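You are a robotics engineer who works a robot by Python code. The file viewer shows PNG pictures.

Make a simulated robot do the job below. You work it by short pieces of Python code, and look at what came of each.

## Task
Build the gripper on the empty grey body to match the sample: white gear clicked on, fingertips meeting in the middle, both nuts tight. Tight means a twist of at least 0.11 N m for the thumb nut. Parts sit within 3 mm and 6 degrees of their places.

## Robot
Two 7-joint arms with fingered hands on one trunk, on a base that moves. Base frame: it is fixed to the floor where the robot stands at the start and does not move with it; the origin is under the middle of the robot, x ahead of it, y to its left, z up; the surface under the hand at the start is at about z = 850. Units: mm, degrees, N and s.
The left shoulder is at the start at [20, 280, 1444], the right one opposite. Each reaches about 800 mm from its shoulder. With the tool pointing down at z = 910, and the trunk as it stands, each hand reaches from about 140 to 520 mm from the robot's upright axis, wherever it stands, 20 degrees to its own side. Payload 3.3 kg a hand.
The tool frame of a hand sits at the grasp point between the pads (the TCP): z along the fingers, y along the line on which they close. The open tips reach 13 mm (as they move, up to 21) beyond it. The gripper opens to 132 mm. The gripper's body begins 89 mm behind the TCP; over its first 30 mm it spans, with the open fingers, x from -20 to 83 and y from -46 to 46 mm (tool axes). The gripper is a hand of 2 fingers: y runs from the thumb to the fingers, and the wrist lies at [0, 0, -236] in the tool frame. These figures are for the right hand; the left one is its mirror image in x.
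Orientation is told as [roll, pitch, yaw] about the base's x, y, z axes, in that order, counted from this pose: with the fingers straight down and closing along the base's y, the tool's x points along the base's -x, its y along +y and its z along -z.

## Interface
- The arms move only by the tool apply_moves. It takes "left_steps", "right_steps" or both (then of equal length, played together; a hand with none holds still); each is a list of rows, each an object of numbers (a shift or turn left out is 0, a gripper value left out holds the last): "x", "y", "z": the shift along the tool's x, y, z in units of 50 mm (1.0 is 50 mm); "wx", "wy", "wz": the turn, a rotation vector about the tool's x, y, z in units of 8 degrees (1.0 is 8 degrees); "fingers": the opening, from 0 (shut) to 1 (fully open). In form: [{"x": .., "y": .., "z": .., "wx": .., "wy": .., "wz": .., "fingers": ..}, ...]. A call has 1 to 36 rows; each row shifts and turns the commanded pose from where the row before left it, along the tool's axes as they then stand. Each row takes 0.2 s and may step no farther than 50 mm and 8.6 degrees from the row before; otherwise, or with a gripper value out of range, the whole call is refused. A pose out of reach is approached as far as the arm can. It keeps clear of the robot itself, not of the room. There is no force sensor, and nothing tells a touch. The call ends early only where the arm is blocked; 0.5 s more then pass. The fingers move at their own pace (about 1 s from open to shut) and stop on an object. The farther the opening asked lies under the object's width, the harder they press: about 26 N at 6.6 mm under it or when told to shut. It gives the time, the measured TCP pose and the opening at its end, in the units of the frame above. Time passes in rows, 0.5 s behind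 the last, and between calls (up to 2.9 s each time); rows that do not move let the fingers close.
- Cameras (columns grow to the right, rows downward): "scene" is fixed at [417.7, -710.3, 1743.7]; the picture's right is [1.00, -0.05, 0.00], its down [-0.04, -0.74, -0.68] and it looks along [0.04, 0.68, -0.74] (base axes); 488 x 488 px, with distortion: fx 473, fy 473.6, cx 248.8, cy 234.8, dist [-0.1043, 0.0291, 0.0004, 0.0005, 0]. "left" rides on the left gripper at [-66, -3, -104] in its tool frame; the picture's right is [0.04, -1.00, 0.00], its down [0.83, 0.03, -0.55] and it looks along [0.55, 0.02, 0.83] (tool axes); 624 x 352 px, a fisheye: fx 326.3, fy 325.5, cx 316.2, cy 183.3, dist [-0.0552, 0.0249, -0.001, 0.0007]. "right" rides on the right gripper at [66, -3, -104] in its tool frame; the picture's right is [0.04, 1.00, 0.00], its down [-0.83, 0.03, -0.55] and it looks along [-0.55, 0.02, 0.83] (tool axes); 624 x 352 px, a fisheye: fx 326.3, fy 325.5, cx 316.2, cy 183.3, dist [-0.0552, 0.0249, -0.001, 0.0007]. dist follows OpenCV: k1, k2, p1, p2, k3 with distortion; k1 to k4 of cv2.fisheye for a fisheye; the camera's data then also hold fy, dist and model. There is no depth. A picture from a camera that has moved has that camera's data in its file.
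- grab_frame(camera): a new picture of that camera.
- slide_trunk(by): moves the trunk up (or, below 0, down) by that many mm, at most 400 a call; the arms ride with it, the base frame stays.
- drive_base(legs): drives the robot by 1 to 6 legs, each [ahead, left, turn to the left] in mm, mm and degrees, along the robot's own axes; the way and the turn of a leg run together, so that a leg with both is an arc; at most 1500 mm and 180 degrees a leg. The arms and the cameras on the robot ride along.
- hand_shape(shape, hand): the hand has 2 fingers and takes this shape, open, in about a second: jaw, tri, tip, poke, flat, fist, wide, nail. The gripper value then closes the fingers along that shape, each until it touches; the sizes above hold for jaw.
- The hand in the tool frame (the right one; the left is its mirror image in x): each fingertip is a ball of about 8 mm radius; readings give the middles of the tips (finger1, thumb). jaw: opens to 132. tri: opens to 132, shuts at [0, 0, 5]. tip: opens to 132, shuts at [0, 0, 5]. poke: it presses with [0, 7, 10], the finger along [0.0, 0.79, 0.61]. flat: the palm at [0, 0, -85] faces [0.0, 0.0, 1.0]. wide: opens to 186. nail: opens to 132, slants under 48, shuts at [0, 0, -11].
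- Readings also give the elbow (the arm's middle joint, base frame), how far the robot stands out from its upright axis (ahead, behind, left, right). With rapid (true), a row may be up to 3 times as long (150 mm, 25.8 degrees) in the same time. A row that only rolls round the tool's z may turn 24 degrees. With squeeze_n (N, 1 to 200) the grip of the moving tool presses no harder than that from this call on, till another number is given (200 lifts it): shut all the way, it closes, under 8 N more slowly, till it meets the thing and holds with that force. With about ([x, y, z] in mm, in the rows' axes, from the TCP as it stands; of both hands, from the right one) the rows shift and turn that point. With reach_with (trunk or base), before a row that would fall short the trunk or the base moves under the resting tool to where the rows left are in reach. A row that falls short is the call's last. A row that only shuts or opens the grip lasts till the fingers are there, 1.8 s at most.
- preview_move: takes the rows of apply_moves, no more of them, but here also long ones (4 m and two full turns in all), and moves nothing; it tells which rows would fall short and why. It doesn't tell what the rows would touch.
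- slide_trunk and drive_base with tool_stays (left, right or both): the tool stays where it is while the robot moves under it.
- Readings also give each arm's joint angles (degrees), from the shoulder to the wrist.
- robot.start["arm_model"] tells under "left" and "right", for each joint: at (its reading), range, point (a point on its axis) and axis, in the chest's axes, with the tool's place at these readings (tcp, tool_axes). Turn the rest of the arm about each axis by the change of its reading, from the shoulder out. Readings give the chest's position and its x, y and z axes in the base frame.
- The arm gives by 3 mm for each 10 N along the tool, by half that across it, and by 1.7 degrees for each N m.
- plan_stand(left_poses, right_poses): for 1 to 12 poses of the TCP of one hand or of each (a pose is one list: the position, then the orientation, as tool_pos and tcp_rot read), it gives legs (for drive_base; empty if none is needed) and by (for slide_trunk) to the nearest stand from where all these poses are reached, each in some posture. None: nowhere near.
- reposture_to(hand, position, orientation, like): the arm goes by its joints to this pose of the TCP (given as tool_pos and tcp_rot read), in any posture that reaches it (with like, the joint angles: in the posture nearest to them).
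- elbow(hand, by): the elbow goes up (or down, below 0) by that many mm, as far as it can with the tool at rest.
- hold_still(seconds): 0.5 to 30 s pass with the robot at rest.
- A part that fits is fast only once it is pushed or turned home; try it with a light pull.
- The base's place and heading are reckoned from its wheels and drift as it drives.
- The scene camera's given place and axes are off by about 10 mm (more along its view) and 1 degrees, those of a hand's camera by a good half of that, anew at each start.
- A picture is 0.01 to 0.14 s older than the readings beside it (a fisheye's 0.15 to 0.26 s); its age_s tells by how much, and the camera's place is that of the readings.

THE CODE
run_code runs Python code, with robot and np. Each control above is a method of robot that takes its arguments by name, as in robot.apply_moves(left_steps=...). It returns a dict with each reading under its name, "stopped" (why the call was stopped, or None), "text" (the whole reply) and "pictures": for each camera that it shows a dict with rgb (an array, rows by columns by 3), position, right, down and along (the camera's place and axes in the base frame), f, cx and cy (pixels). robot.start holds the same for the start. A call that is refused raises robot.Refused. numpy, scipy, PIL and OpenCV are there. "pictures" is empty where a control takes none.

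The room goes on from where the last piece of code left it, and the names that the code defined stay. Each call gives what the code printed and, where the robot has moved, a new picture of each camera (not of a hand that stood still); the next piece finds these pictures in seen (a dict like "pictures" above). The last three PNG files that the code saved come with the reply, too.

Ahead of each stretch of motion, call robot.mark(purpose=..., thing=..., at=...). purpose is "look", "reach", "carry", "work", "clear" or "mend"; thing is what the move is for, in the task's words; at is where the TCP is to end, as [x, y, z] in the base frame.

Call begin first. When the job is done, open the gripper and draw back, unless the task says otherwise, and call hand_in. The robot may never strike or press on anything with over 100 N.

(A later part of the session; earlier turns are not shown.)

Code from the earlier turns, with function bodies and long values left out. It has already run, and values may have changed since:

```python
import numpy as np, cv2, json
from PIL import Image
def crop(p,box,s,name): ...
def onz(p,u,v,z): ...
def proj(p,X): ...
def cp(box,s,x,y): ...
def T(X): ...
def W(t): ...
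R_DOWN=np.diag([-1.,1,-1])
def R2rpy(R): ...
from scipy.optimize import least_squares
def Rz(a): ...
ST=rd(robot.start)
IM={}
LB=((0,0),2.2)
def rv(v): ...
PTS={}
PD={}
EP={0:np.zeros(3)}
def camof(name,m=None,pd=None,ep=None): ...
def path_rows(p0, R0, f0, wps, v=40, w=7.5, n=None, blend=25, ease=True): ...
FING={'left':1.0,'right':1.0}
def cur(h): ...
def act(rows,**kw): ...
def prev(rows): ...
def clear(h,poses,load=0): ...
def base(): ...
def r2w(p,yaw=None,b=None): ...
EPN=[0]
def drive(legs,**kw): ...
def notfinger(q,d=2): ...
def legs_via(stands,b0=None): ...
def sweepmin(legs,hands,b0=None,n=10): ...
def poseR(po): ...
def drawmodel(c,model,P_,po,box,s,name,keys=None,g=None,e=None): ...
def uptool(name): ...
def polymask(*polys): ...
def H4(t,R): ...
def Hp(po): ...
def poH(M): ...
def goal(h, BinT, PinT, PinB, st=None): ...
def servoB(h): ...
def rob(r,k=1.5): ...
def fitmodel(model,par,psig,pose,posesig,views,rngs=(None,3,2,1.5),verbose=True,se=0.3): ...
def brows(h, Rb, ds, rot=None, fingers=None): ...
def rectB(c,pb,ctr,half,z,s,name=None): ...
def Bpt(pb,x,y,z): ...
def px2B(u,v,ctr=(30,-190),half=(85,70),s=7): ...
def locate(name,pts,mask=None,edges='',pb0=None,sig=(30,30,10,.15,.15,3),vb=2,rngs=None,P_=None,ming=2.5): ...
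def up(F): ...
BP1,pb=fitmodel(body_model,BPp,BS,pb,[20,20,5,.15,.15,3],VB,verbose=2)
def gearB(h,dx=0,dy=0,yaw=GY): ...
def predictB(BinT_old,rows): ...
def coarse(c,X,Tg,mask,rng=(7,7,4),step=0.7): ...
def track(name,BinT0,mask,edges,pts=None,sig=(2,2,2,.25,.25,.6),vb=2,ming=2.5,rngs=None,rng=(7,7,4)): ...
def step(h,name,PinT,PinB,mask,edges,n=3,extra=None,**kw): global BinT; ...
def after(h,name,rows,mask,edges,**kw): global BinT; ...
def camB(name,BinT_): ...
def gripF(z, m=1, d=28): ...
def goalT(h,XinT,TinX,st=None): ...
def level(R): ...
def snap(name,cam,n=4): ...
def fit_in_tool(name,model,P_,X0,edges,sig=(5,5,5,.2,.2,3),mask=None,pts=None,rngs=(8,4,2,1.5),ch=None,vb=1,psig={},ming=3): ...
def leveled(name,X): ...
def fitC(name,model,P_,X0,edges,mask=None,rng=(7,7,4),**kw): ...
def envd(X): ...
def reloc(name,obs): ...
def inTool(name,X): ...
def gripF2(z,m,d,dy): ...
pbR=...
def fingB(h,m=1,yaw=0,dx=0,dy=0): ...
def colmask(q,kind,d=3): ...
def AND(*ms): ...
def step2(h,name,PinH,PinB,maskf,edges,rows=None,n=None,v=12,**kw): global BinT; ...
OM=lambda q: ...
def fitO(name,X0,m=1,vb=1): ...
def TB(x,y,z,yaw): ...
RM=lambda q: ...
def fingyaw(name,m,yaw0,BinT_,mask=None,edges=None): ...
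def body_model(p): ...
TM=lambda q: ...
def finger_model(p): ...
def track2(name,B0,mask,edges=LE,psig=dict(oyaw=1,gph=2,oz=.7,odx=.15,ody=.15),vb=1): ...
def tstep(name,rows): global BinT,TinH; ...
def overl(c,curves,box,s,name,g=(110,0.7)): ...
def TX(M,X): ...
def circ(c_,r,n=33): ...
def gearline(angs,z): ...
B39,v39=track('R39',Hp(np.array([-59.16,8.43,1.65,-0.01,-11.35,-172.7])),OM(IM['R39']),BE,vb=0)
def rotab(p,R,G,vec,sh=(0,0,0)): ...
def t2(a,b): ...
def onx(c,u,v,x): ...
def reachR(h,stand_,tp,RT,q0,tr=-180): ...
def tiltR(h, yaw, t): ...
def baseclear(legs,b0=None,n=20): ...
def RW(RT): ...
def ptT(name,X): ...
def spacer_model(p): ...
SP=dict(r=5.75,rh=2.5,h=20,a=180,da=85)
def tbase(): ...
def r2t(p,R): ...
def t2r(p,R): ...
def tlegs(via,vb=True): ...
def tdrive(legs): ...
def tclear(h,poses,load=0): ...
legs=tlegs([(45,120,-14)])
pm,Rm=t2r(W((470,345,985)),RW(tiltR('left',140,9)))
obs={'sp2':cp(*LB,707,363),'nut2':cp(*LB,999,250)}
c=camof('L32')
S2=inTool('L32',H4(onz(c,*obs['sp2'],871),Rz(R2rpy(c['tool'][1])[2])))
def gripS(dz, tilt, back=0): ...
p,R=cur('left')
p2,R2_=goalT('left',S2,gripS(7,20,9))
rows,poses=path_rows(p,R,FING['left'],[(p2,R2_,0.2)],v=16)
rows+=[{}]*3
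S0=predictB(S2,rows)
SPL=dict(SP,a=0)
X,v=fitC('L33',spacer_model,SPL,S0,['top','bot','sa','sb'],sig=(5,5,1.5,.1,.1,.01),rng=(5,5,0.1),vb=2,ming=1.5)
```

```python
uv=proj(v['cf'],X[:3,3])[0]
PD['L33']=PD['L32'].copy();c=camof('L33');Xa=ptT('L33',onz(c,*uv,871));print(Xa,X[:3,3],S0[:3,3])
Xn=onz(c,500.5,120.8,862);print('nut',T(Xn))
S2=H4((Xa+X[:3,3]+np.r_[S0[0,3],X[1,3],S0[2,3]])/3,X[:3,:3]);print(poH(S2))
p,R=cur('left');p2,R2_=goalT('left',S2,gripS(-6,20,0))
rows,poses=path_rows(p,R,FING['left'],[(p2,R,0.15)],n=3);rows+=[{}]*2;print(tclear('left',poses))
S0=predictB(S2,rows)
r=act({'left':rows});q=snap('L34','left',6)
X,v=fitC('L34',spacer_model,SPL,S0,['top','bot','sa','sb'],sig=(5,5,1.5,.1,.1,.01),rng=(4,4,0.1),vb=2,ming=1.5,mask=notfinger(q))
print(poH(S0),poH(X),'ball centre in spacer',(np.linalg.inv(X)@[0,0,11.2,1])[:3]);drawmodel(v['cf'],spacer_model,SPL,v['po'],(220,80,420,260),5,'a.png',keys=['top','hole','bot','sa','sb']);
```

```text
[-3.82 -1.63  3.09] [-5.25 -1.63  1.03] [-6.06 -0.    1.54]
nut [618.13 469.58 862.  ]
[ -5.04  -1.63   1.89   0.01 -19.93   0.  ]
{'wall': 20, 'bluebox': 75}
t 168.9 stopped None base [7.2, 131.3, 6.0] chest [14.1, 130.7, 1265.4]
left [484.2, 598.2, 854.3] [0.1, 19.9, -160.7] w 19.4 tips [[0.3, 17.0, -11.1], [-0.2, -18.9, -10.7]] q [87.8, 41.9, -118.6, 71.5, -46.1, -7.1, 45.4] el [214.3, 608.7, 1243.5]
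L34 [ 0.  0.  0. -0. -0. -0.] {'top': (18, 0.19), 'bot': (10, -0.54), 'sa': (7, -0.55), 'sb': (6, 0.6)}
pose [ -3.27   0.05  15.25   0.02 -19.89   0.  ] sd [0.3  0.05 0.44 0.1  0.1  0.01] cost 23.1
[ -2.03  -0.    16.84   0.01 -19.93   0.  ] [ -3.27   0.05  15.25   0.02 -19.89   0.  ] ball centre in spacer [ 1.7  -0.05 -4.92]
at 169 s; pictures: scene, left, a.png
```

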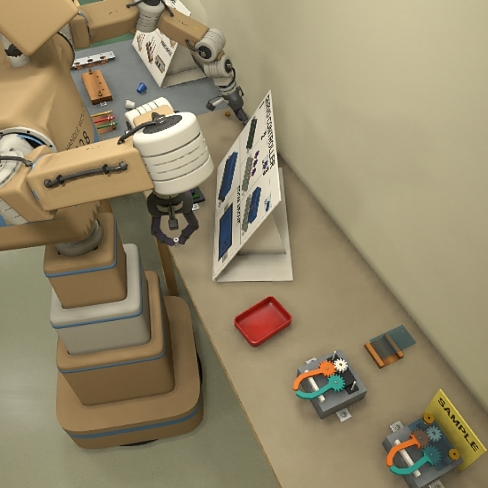

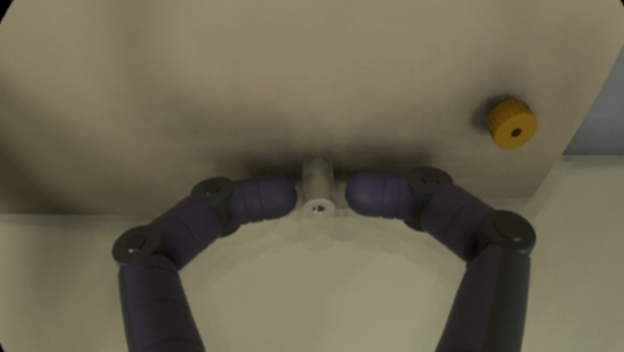

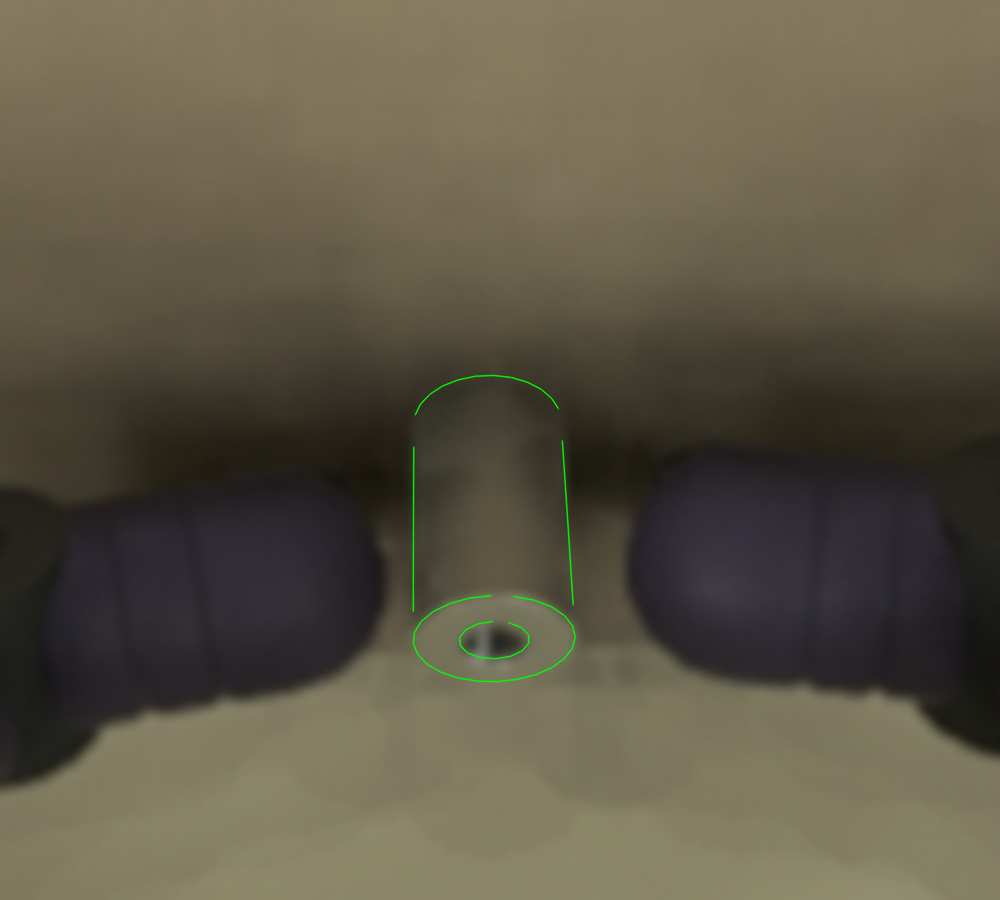

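```python
rows=brows('left',RW(Rz(180-1.85)),[(-0.9,0.8,-0.3)])+[{'fingers':0.0},{},{},{}]
r=act({'left':rows},squeeze_n=6);q=snap('L35','left',6);crop(q,(220,80,420,260),5,'a.png')
```

```text
t 170.5 stopped None base [7.2, 131.3, 6.0] chest [14.2, 130.7, 1265.4]
left [487.0, 598.0, 853.6] [0.1, 19.9, -160.7] w 8.6 tips [[-0.2, 11.2, -12.0], [-0.8, -12.9, -11.7]] q [88.3, 41.1, -120.0, 71.1, -45.3, -6.4, 46.1] el [215.9, 606.0, 1243.1]
at 171 s; pictures: scene, left, a.png
```

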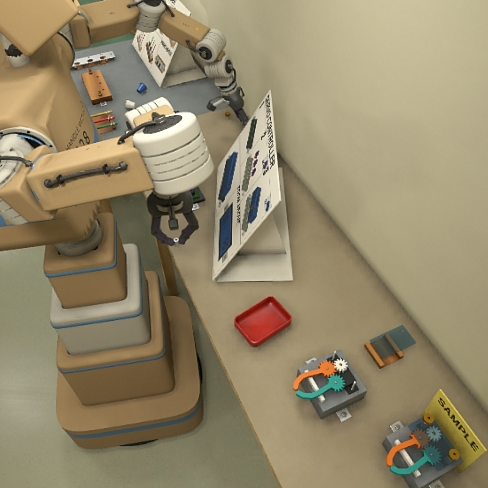

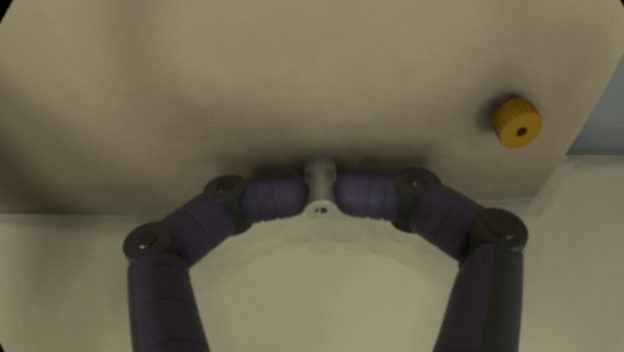

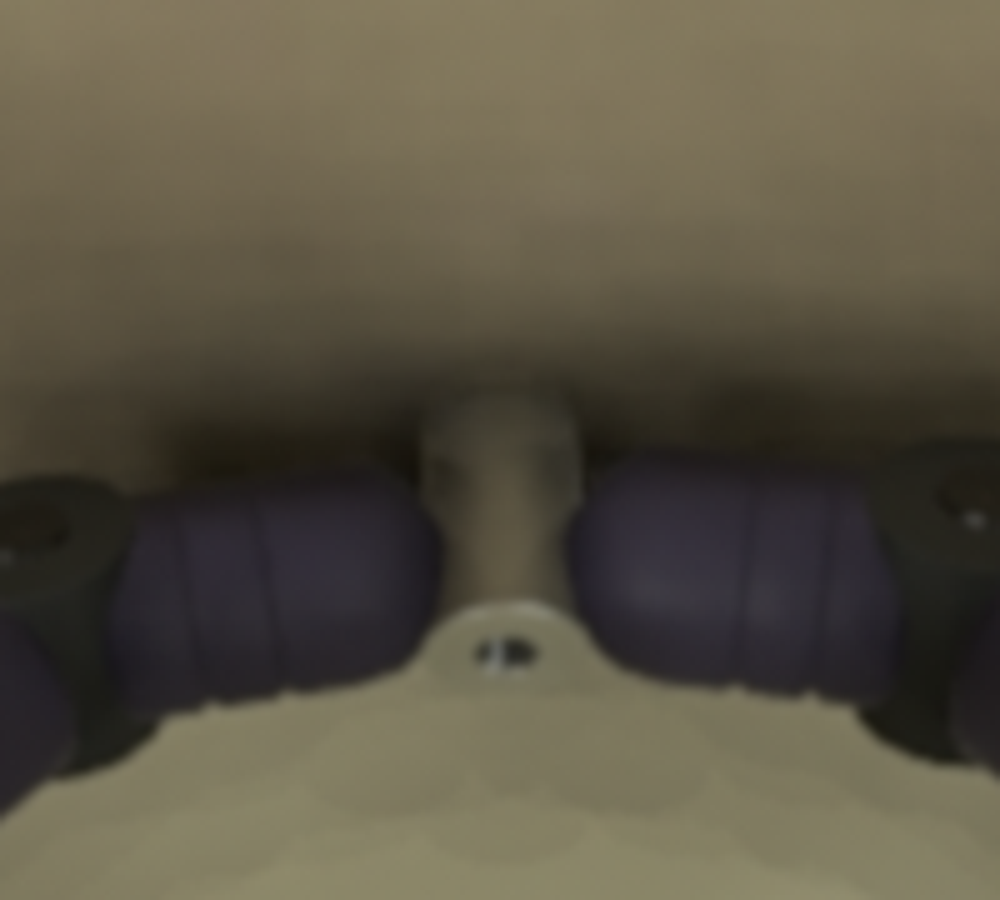

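```python
p,R=cur('left');hd=base()[2]
pc=r2w((258,165,985));Rc_=Rz(hd)@tiltR('left',90,20)
robot.mark(purpose='carry',thing='spacer',at=list(pc))
p1=p+W((-3,0,14));r1,_=path_rows(p,R,0,[(p1,R,None)],n=2,ease=False)
r2,poses=path_rows(p1,R,0,[(p+W((-45,-5,65)),R,None),(pc,Rc_,None)],v=40,w=8.2);rows=r1+r2+[{}]
print(len(rows),tclear('left',poses))
if prev({'left':rows}):
    r=act({'left':rows},squeeze_n=10);q=snap('L36','left',6);crop(q,(220,80,420,260),5,'a.png')
for via in [[(-65,-150,0),(30,-460,-3)],[(-70,-120,-5),(-40,-330,-3),(30,-460,-3)],[(-80,-170,0),(30,-460,-3)]]: legs=tlegs(via)
```

```text
19 {'poster': 83, 'wall': 32, 'bluebox': 80}
every row is in reach
left fingertips at the last pose, as now bent (base frame): [[235.0, 324.0, 995.0], [258.0, 327.0, 995.0]]
t 175.1 stopped None base [7.2, 131.3, 6.0] chest [13.1, 129.1, 1263.7]
left [245.3, 321.4, 983.5] [-0.2, 19.7, 95.9] w 7.4 tips [[-0.3, 11.9, -11.4], [0.6, -12.2, -11.6]] q [109.4, 43.3, -112.3, 141.6, -54.2, -1.0, 5.7] el [203.3, 612.2, 1330.3]
[[-76.0, -282.0, 14.0], [103.0, -307.0, -3.0]] {'left': 57, 'right': 88} {'l1': 113, 'l2': 54, 'l3': 197}
[[-73.0, -255.0, 9.0], [45.0, -207.0, 2.0], [77.0, -126.0, 0.0]] {'left': 70, 'right': 89} {'l1': 113, 'l2': 54, 'l3': 197}
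[[-88.0, -303.0, 14.0], [118.0, -287.0, -3.0]] {'left': 61, 'right': 89} {'l1': 113, 'l2': 54, 'l3': 197}
at 175 s; pictures: scene, left, a.png
```

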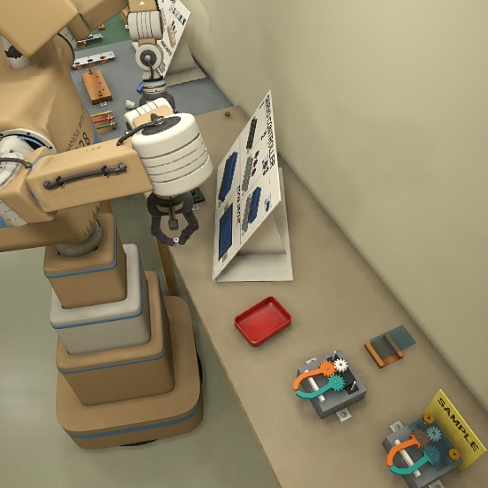

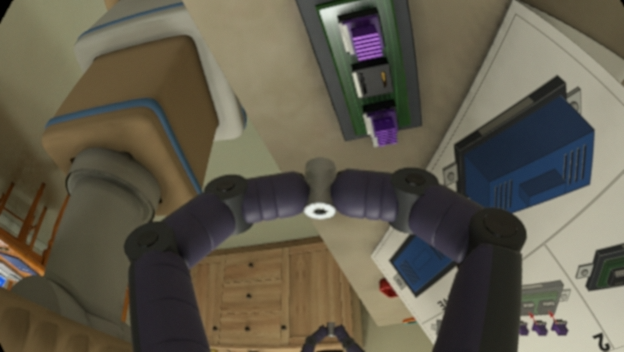

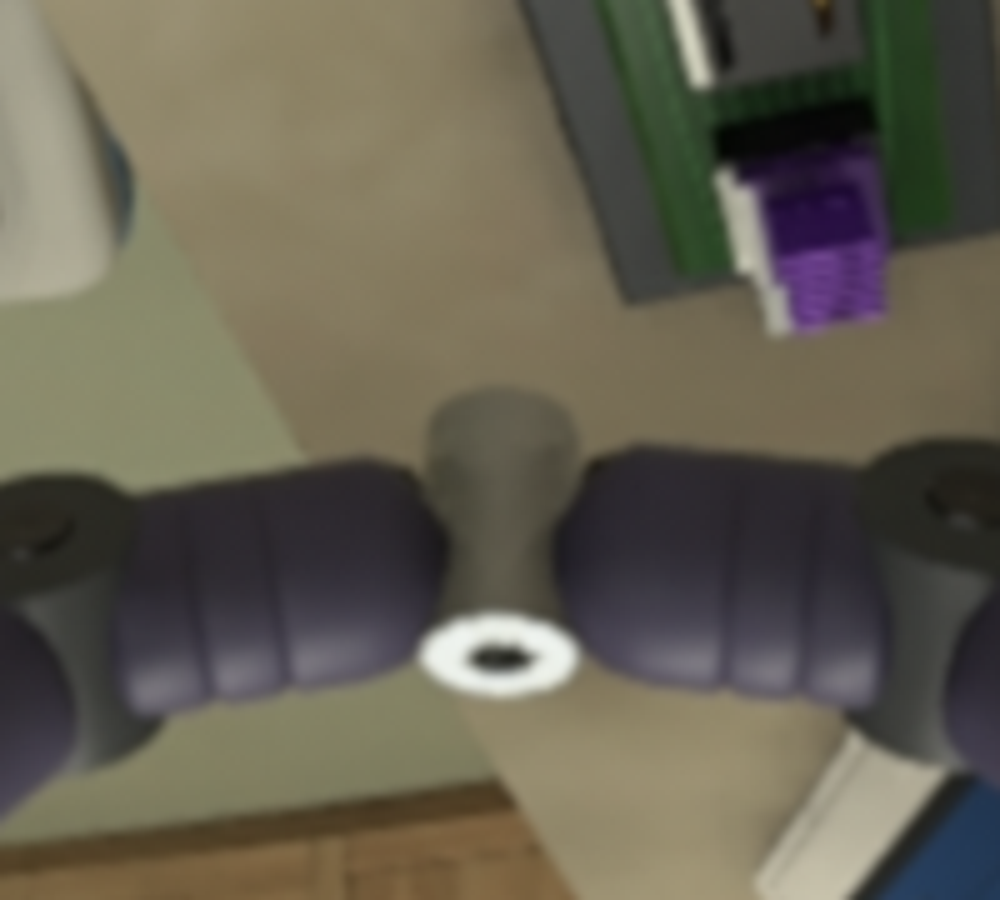

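```python
legs=tlegs([(-75,-190,0),(25,-455,-3)])
robot.mark(purpose='carry',thing='spacer',at=list(Hp(pbR)[:3]@[0,-35.4,28,1]))
r=tdrive(legs)
q=snap('R49','right',4);q2=snap('L37','left',4);crop(q,(0,0,624,352),2.2,'a.png');crop(q2,(0,0,624,352),2.2,'b.png');print(T(np.r_[tbase()[:2],0]),tbase()[2]-21.4)
```

```text
[[-81.0, -323.0, 14.0], [107.0, -262.0, -3.0]] {'left': 63, 'right': 88} {'l1': 113, 'l2': 61, 'l3': 197}
t 179.1 stopped None base [182.6, -415.2, 16.0] chest [188.9, -412.1, 1262.6]
left [382.6, -183.6, 982.7] [-0.3, 19.7, 106.0] w 7.1 tips [[-0.3, 11.9, -11.4], [0.6, -12.2, -11.6]] q [109.5, 43.4, -112.3, 141.8, -54.3, -1.1, 5.9] el [288.1, 94.6, 1328.8]
right [485.4, -516.8, 984.6] [0.0, 0.0, 105.9] w 7.8 tips [[-0.2, 12.3, 4.3], [0.3, -11.4, 4.0]] q [113.2, 23.5, -109.3, 136.8, -68.3, 6.8, 21.4] el [559.1, -695.1, 1364.7]
[  25.67 -453.61    0.  ] -3.545219901928565
at 179 s; pictures: scene, right, left, a.png, b.png
```

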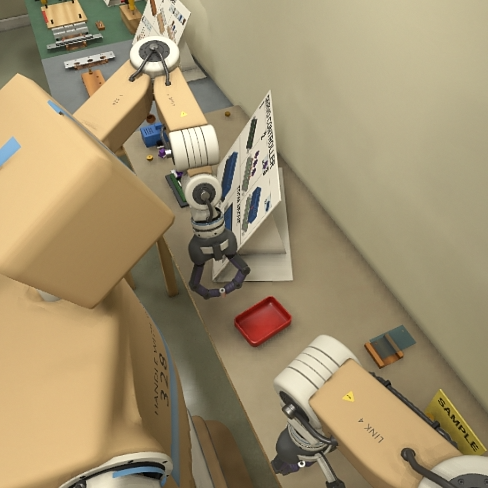

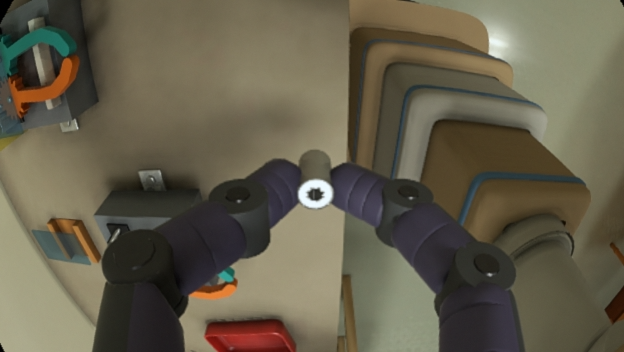

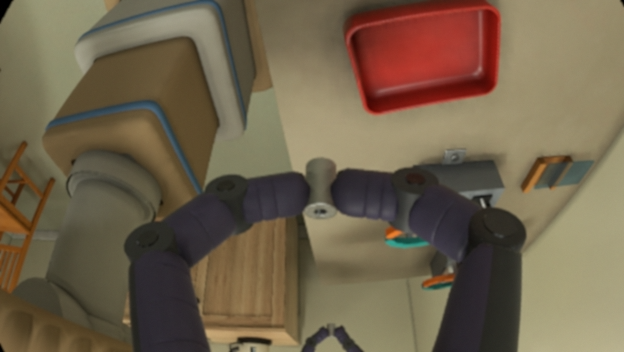

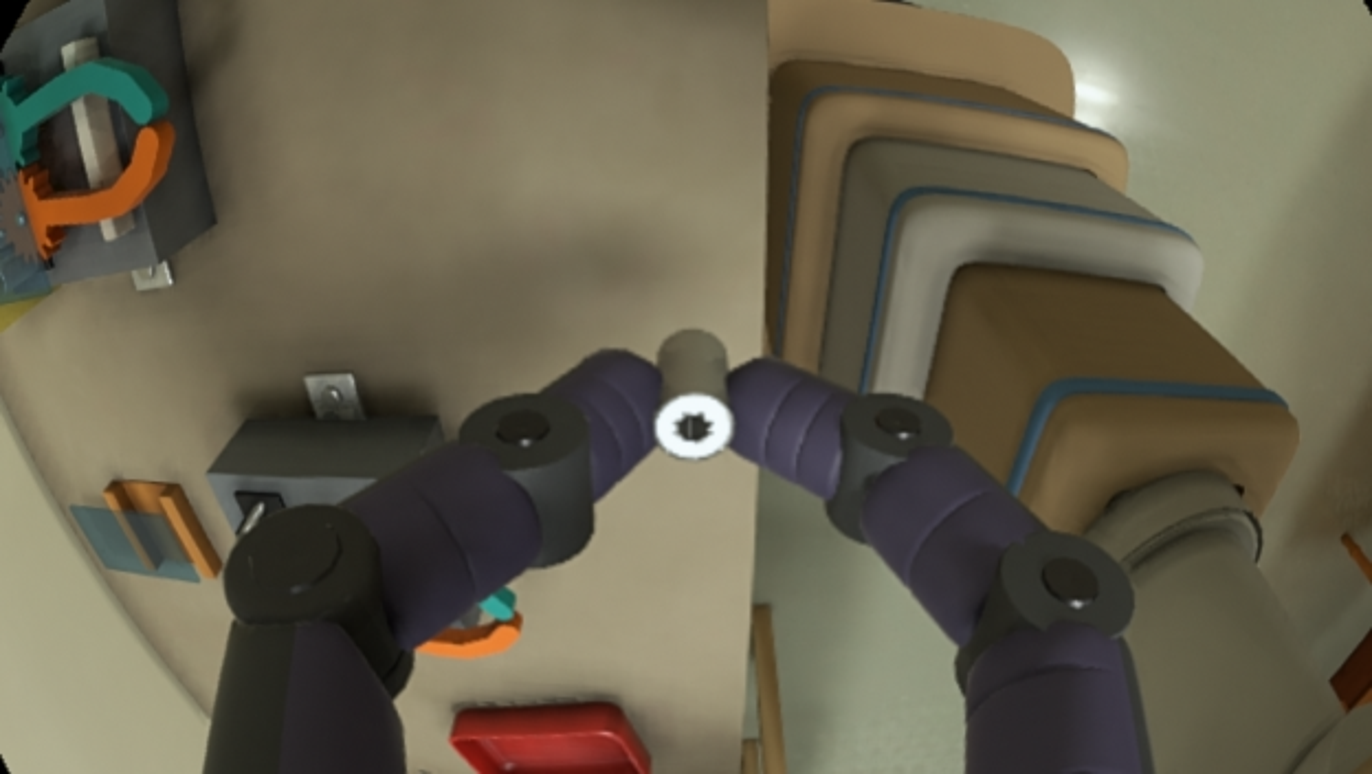

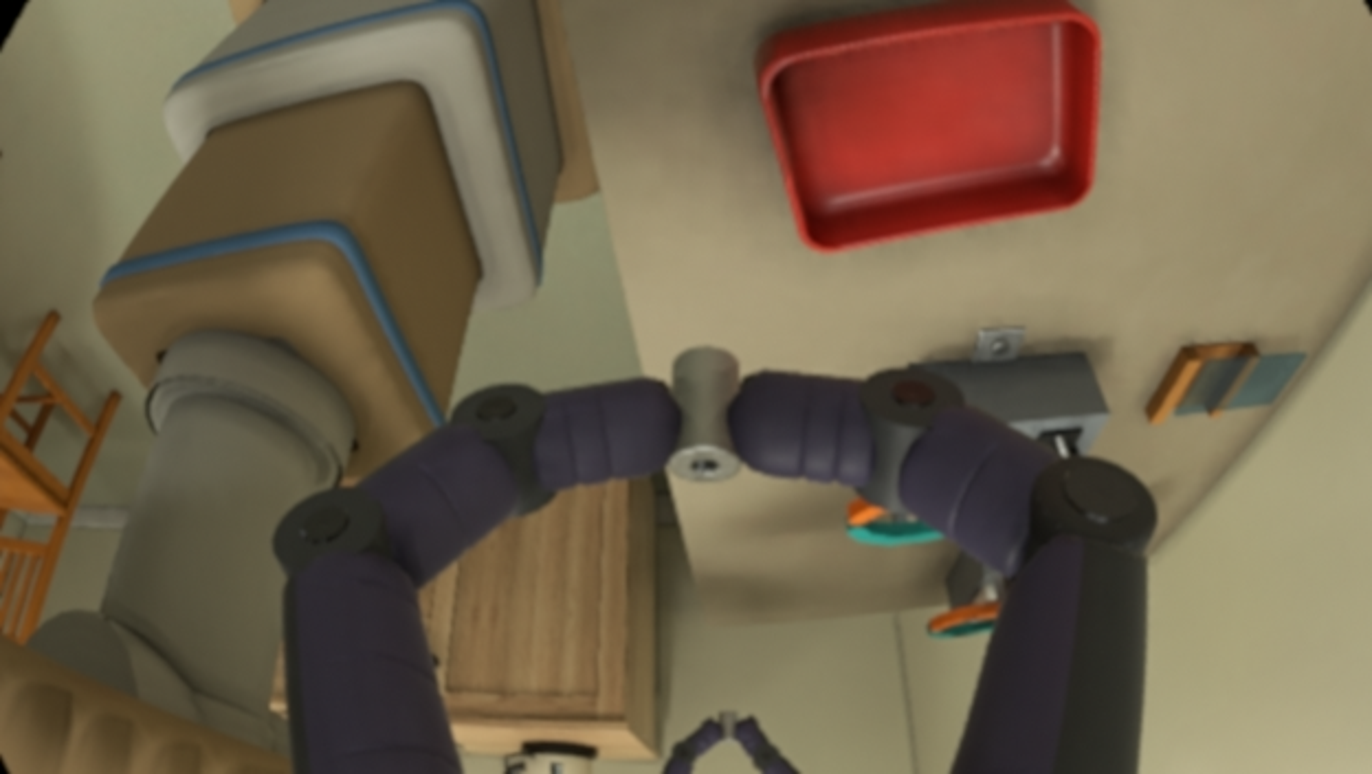

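```python
PB=body_model(BP1)[0];pb=np.array([608.0,-312.5,889.0,0,0,21.16])
for k in ['cbr','dbr','dfr','cbl','dbl','s1','s2']: PTS['B'+k]=TX(Hp(pb),PB[k])
def reloc2(obs):
    e=EPN[0]
    def f(x): return np.r_[np.concatenate([(proj(camof(n,ep=x[:3],pd=np.zeros(6)),[PTS[k] for k in o])-np.array(list(o.values()))).ravel()/0.7 for n,o in obs.items()]),(x[2]-EP[e][2])/2]
    s=least_squares(f,EP[e].copy());print('before',EP[e],'drift',s.x,'res',s.fun*0.7);EP[e]=s.x
reloc2({'R49':{'Bcbr':cp(*LB,208,472),'Bdbr':cp(*LB,247,419),'Bdfr':cp(*LB,437,415)},'L37':{'Bcbl':cp(*LB,1109,411),'Bdbl':cp(*LB,1086,352)}})
print(T(np.r_[tbase()[:2],0]),tbase()[2]-21.4)
ims=[]
for nm in ['R48','R49']:
    X,v=fitC(nm,spacer_model,SP,H4([0,0.3,0.5],np.eye(3)),['top','bot','hole'],sig=(.7,3,3,4,6,.01),rng=(1,2,1.4),vb=2,mask=notfinger(IM[nm]),psig=dict(r=.2,rh=.3,h=.3),ming=2)
    ims.append(drawmodel(v['cf'],spacer_model,v['P'],v['po'],(285,135,345,225),8,'a.png',keys=['top','hole','bot','sa','sb']))
SR=X
for nm in ['L36','L37']:
    X,v=fitC(nm,spacer_model,SPL,H4([-2.5,0,17],rv([0,-20,0])),['top','bot','hole'],sig=(1.2,3,3,4,6,.01),rng=(1,2,1.4),vb=2,mask=notfinger(IM[nm]),psig=dict(r=.2,rh=.3,h=.3),ming=2)
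    print((np.linalg.inv(X)@[0,0,11.2,1])[:3])
    ims.append(drawmodel(v['cf'],spacer_model,v['P'],v['po'],(290,140,350,230),8,'a.png',keys=['top','hole','bot','sa','sb']))
SL=X
Image.fromarray(np.hstack(ims)).save('a.png')
```

```text
before [6.81 2.23 1.85] drift [7.42 2.13 1.97] res [-1.49 -0.13 -0.48 -0.69  1.04  0.16  0.3  -0.44 -1.03 -1.71  0.04]
[  26.2  -453.93    0.  ] -3.434162460198511
{'r': (5.8, 0.08), 'rh': (2.38, 0.05), 'h': (19.87, 0.28)}
R48 [-0. -0. -0.  0.  0.  0.] {'top': (14, -0.02), 'bot': (12, 0.02), 'hole': (14, 0.01)}
pose [-0.79  1.13  1.8  -1.41  0.46  0.  ] sd [0.61 0.06 0.86 0.3  0.54 0.01] cost 9.2
{'r': (5.76, 0.08), 'rh': (2.46, 0.06), 'h': (19.92, 0.28)}
R49 [-0. -0. -0. -0.  0. -0.] {'top': (15, -0.01), 'bot': (12, 0.14), 'hole': (14, -0.03)}
pose [-0.14  0.76  0.78 -0.68  1.05  0.  ] sd [0.61 0.06 0.86 0.31 0.55 0.01] cost 13.9
{'r': (5.56, 0.1), 'rh': (2.03, 0.08), 'h': (20.13, 0.24)}
L36 [ 0. -0.  0.  0. -0.  0.] {'top': (19, 0.01), 'bot': (12, 0.1), 'hole': (14, -0.16)}
pose [ -3.63  -0.27  16.8   -2.15 -21.5   -0.  ] sd [0.78 0.07 0.98 0.36 0.68 0.01] cost 11.0
[ 1.32  0.51 -6.53]
{'r': (5.85, 0.1), 'rh': (1.98, 0.07), 'h': (19.94, 0.24)}
L37 [ 0. -0.  0.  0. -0.  0.] {'top': (20, 0.02), 'bot': (12, -0.01), 'hole': (14, -0.09)}
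pose [ -3.71  -0.46  16.81  -2.55 -20.88  -0.  ] sd [0.78 0.06 0.98 0.32 0.67 0.01] cost 8.9
[ 1.46  0.76 -6.53]
at 179 s; pictures: a.png
```

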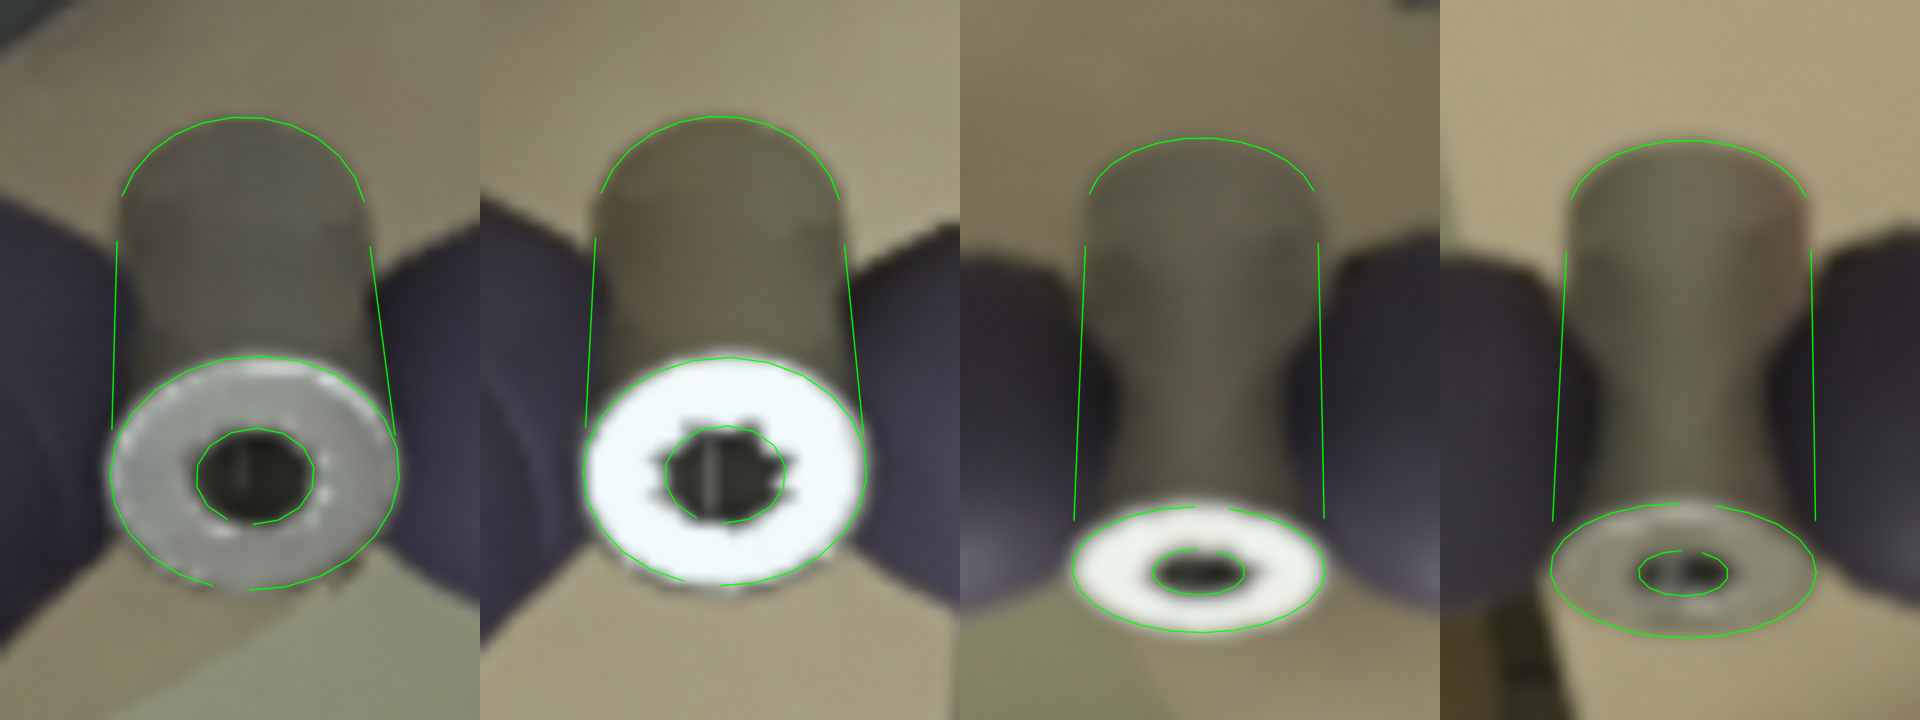

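```python
def bodyR():
    p,R=t2r(pb[:3],poseR(pb));return H4(p,R)
BR_=bodyR();Rb=BR_[:3,:3]
def spB(sy,zb,yaw,dx=0,dy=0): return H4([dx,sy*BP1['sy']+dy,zb+20],Rz(yaw))
G=BR_@spB(-1,47,108)@np.linalg.inv(SR);p2,R2_=G[:3,3],G[:3,:3]@R_DOWN;print(p2,R2rpy(R2_))
p,R=cur('right')
rows,poses=path_rows(p,R,0,[(p2+Rb@[-25,-10,22],R2_,None),(p2,R2_,None)],v=34);rows+=[{}]*2
print(len(rows),tclear('right',poses))
if prev({'right':rows}):
    r=act({'right':rows});q=snap('R50','right',4);crop(q,(0,0,624,352),2.2,'a.png')
```

```text
[ 615.95 -361.96  955.22] [  0.68  -1.05 127.18]
10 {'sign': 99}
every row is in reach
right fingertips at the last pose, as now bent (base frame): [[609.0, -372.0, 951.0], [627.0, -358.0, 952.0]]
t 181.7 stopped None base [182.2, -414.8, 16.1] chest [189.3, -412.3, 1263.0]
right [616.7, -363.0, 955.8] [0.3, -1.2, 127.0] w 7.8 tips [[0.0, 11.2, 4.7], [0.3, -11.4, 4.0]] q [105.2, -4.4, -119.0, 71.3, -64.6, 23.9, -33.5] el [540.4, -554.2, 1323.3]
at 182 s; pictures: scene, right, a.png
```

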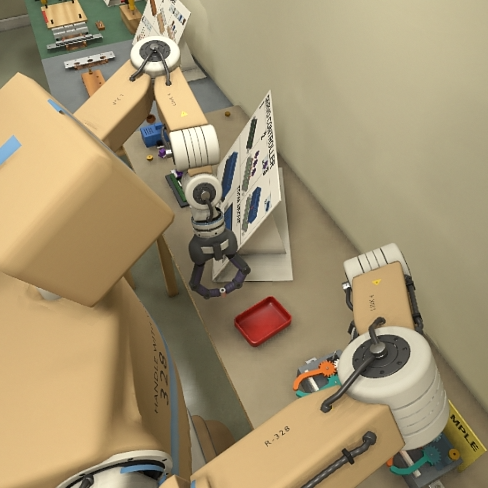

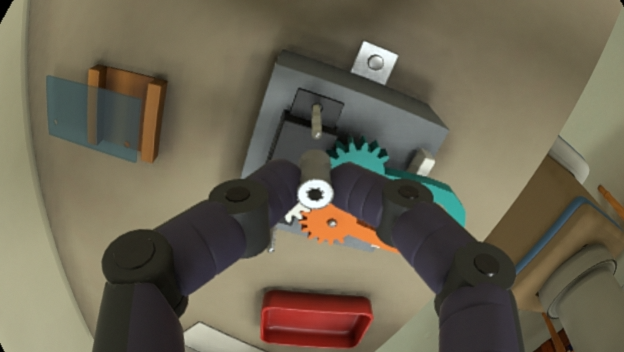

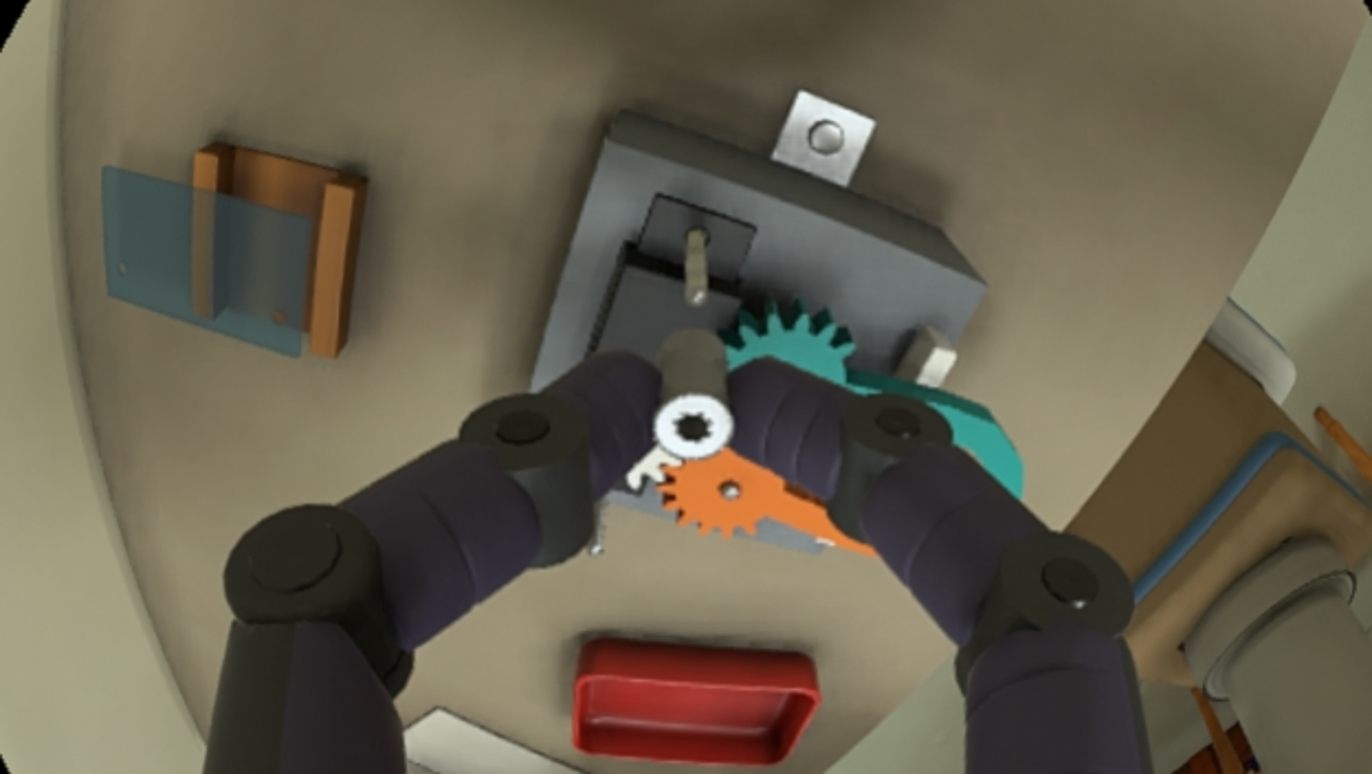

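```python
print(list(body_model(BP1)[1].keys()),PB['s2'],PB['s2b'],PB['p1'])
RJ=polymask([(90,352),(100,245),(130,228),(205,195),(215,180),(250,172),(275,156),(300,160),(300,148),(332,148),(332,160),(365,160),(385,178),(420,176),(436,195),(440,215),(520,250),(520,352),(435,352),(435,300),(375,240),(372,225),(335,208),(298,212),(272,228),(272,255),(235,262),(188,300),(188,352)])
pts={'cbr':cp(*LB,607,138),'cfr':cp(*LB,987,287),'dbr':cp(*LB,622,110),'dfr':cp(*LB,943,229),'s2':cp(*LB,697,295),'s1':cp(*LB,597,547),'p1':cp(*LB,731,490),'rfr':cp(*LB,956,353)}
RE='front right back rr ot'
po,BinT,vv=locate('R50',pts,RJ,RE,pb0=pb)
M=np.linalg.inv(BinT)@SR;print('spacer',poH(M),'bottom',(M@[0,0,-20,1])[:3]-[0,-BP1['sy'],0])
drawmodel(vv['cf'],body_model,BP1,po,(230,30,480,270),4.0,'a.png',keys=RE.split());
overl(uptool('R50'),[(TX(BinT,circ((0,-BP1['sy'],z),r_)),'red') for z,r_ in((3,2),(31,2),(33,.2))],(290,90,345,160),12,'b.png',g=(255,1))
crop(IM['R50'],(35,55,185,175),8,'c.png');
```

```text
['front', 'back', 'left', 'right', 'pf', 'pb', 'pl', 'pr', 'rf', 'rb', 'rl', 'rr', 'b1', 'b2', 'dl', 'df', 'dr', 'db', 'vfl', 'vfr', 'vbl', 'vbr', 'vb', 'vf', 'vr', 'vl', 'tl', 'tr', 'gear', 'tfe', 'tfe2', 'ot', 'oa', 'ob', 'otip'] [  0.   -35.47  32.47] [  0.   -35.47   0.  ] [-28.2   16.11  22.3 ]
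R50 [-0.  0. -0. -0.  0.  0.] {'.cbr': [-0.4, 0.6], '.cfr': [0.2, 0.2], '.dbr': [-0.1, -1.3], '.dfr': [-1.2, 0.9], '.s2': [-0.4, -0.7], '.s1': [-1.9, -0.5], '.p1': [-0.6, 1.2], '.rfr': [0.4, 1.2], 'front': (4, -0.02), 'right': (10, 0.1), 'back': (7, 0.23), 'rr': (3, 0.5), 'ot': (37, 0.05)}
pose [ 611.78 -317.93  889.28    0.02   -0.04   20.84] sd [0.09 0.09 0.17 0.12 0.12 0.09] cost 40.8
spacer [ -1.07 -30.53  67.38  -0.31  -0.09 108.12] bottom [-0.97  5.01 47.38]
at 182 s; pictures: a.png, b.png, c.png
```

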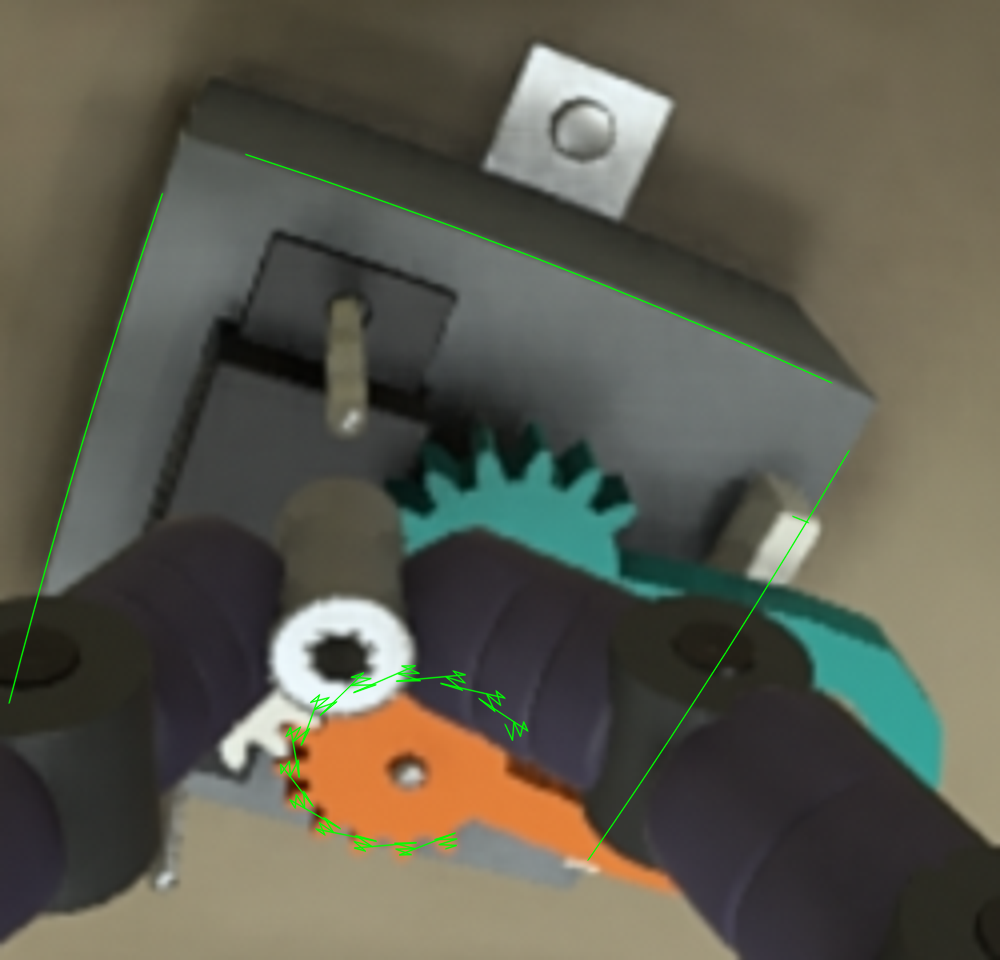

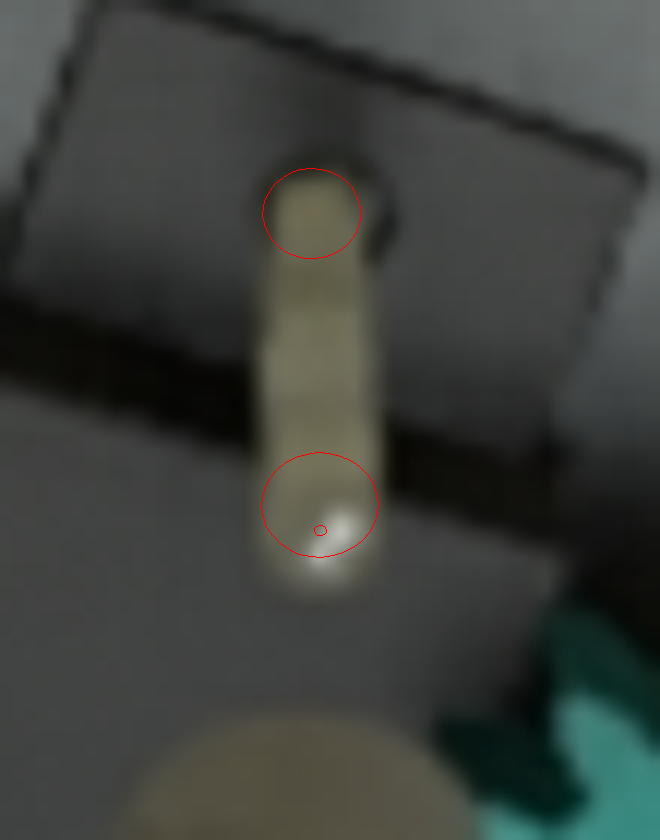

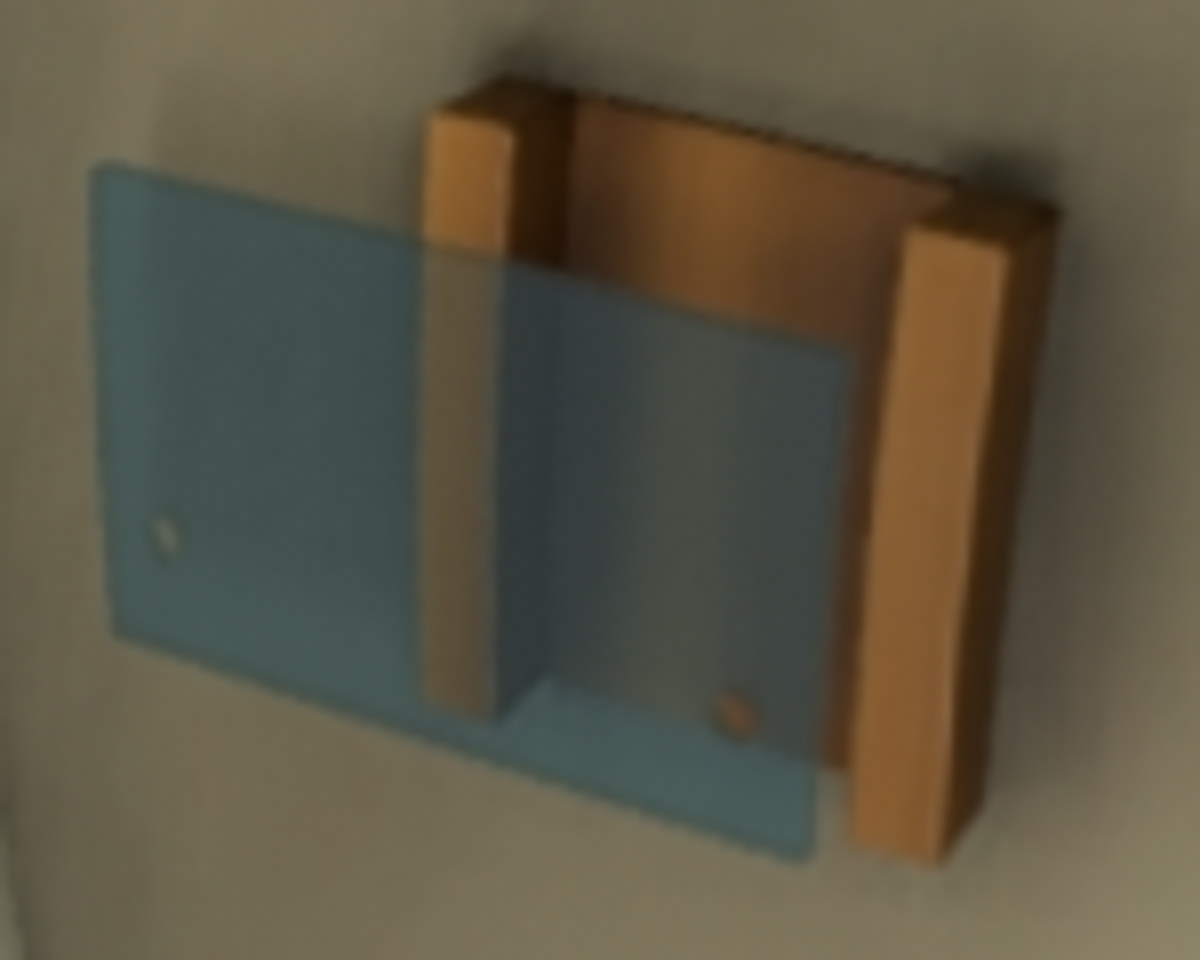

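```python
def sph(c,X,r,n=33):
    d=X-c['position'];d/=np.linalg.norm(d);a=np.cross(d,[0.3,0.2,1]);a/=np.linalg.norm(a);b=np.cross(d,a);t=np.linspace(0,2*np.pi,n)[:,None];return X+r*(a*np.cos(t)+b*np.sin(t))
ims=[]
for nm,Bx,sy in [('R50',BinT,-1),('R50',BinT,1),('R39',B39,1),('L30',Hp(np.array([53.63,6.39,-60.63,0.55,-0.16,-7.59])),1),('L30',Hp(np.array([53.63,6.39,-60.63,0.55,-0.16,-7.59])),-1),('L26b',Hp(np.array([58.98,8.62,-11.6,-0.83,-3.91,-8.89])),-1)]:
    c=uptool(nm);X=TX(Bx,[0,sy*BP1['sy'],33.0]);u=proj(c,X)[0].astype(int)
    overl(c,[(sph(c,X,2.0),'red'),(TX(Bx,[[0,sy*BP1['sy'],z] for z in (3,15,25,35)]),'yellow')],(u[0]-20,u[1]-20,u[0]+20,u[1]+20),10,'a.png',g=(230,.9));ims.append(np.array(Image.open('a.png')))
Image.fromarray(np.vstack([np.hstack(ims[:3]),np.hstack(ims[3:])])).save('a.png')
```

```text
at 182 s; pictures: a.png
```

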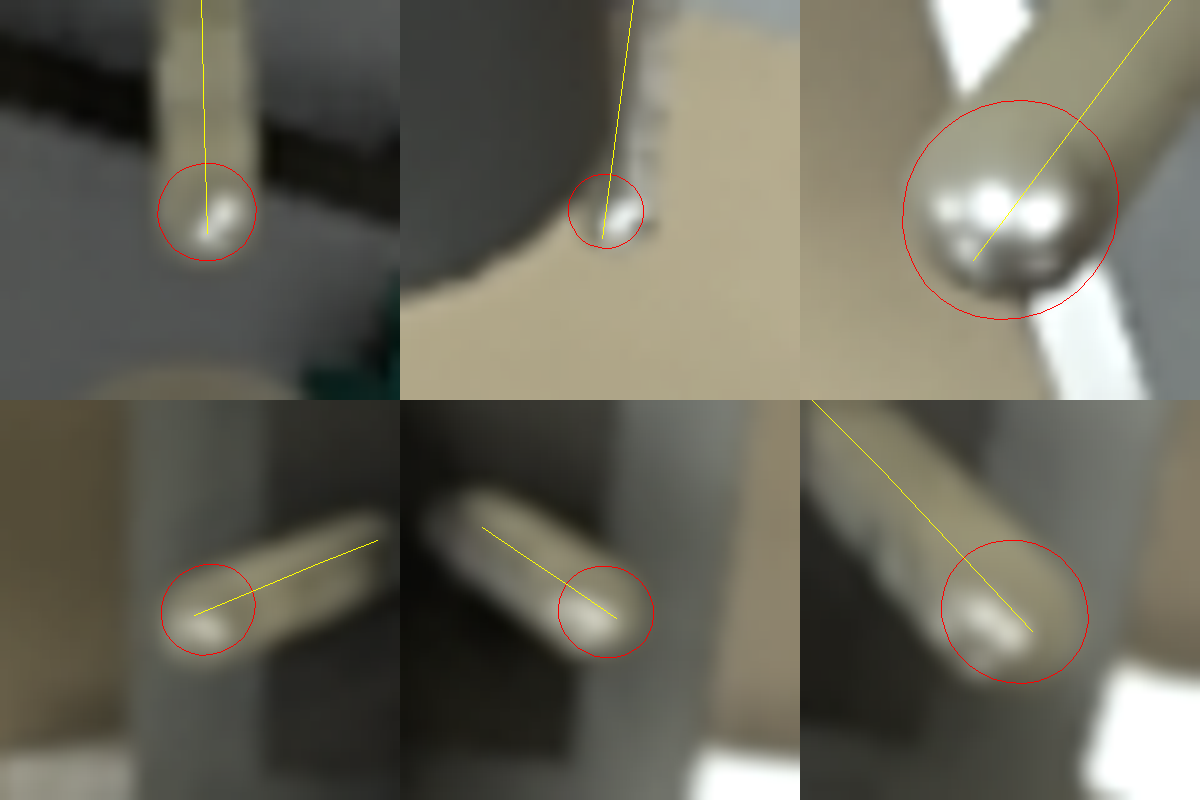

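```python
BP1['hs']=34.2;SX=-0.3
def spB(sy,zb,yaw,dx=0,dy=0): return H4([SX+dx,sy*BP1['sy']+dy,zb+20],Rz(yaw))
def sfit(nm,X0,P_):
    X,v=fitC(nm,spacer_model,P_,X0,['top','bot','hole'],sig=(.5,2,.7,4,6,.01),rng=(1,1.4,1.4),vb=0,mask=notfinger(IM[nm]),ming=2);return X,v
def sstep(h,nm,rows,S,P_,sy,mask,edges,box):
    global BinT
    r=act({h:rows});q=snap(nm,h,4);B0=predictB(BinT,rows)
    BinT,vv=track(nm,B0,mask,edges,vb=1)
    S2,v=sfit(nm,S,P_);M=np.linalg.inv(BinT)@S2
    print('error',(poH(np.linalg.inv(BinT)@S)-poH(np.linalg.inv(B0)@S))[:3],'in hand',poH(S2),'\nspacer',poH(M),'bottom - stud',(M@[0,0,-20,1])[:3]-[SX,sy*BP1['sy'],0])
    c=uptool(nm);cu=spacer_model(P_)[1]
    overl(c,[(TX(S2,cu[k][0]),'lime') for k in('top','bot')]+[(sph(c,TX(BinT,[SX,sy*BP1['sy'],33]),2),'red'),(TX(BinT,circ((SX,sy*BP1['sy'],3),2)),'red')],box,6,'a.png',g=(255,1))
    return S2
SP.update(r=5.8,rh=2.4)
M=np.linalg.inv(BinT)@SR;d=np.array([SX,-BP1['sy'],38.0])-(M@[0,0,-20,1])[:3];print(d)
Rb=cur('right')[1]@R_DOWN@BinT[:3,:3]
SR=sstep('right','R51',brows('right',Rb,[d*.3,d*.4,d*.3])+[{}]*3,SR,SP,-1,RJ,RE,(240,70,400,230))
```

```text
[ 0.67 -5.01 -9.38]
t 183.0 stopped None base [182.2, -414.8, 16.1] chest [189.3, -412.3, 1263.0]
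right [619.2, -369.2, 945.7] [0.3, -1.2, 127.0] w 7.8 tips [[0.0, 11.2, 4.7], [0.3, -11.4, 4.0]] q [104.1, -3.7, -119.7, 71.4, -63.8, 22.9, -33.9] el [543.2, -559.6, 1317.3]
pose [  34.27  -11.88  -56.53   -1.09   -0.93 -108.52] sd [0.17 0.06 0.2  0.19 0.18 0.13] cost 46.4
error [ 0.28 -2.18 -1.39] in hand [ 0.1   0.66  0.64 -0.07  1.81 -0.  ] 
spacer [ -0.1  -37.46  56.47   0.47   0.48 108.54] bottom - stud [ 0.1  -2.2  36.47]
at 183 s; pictures: scene, right, a.png
```

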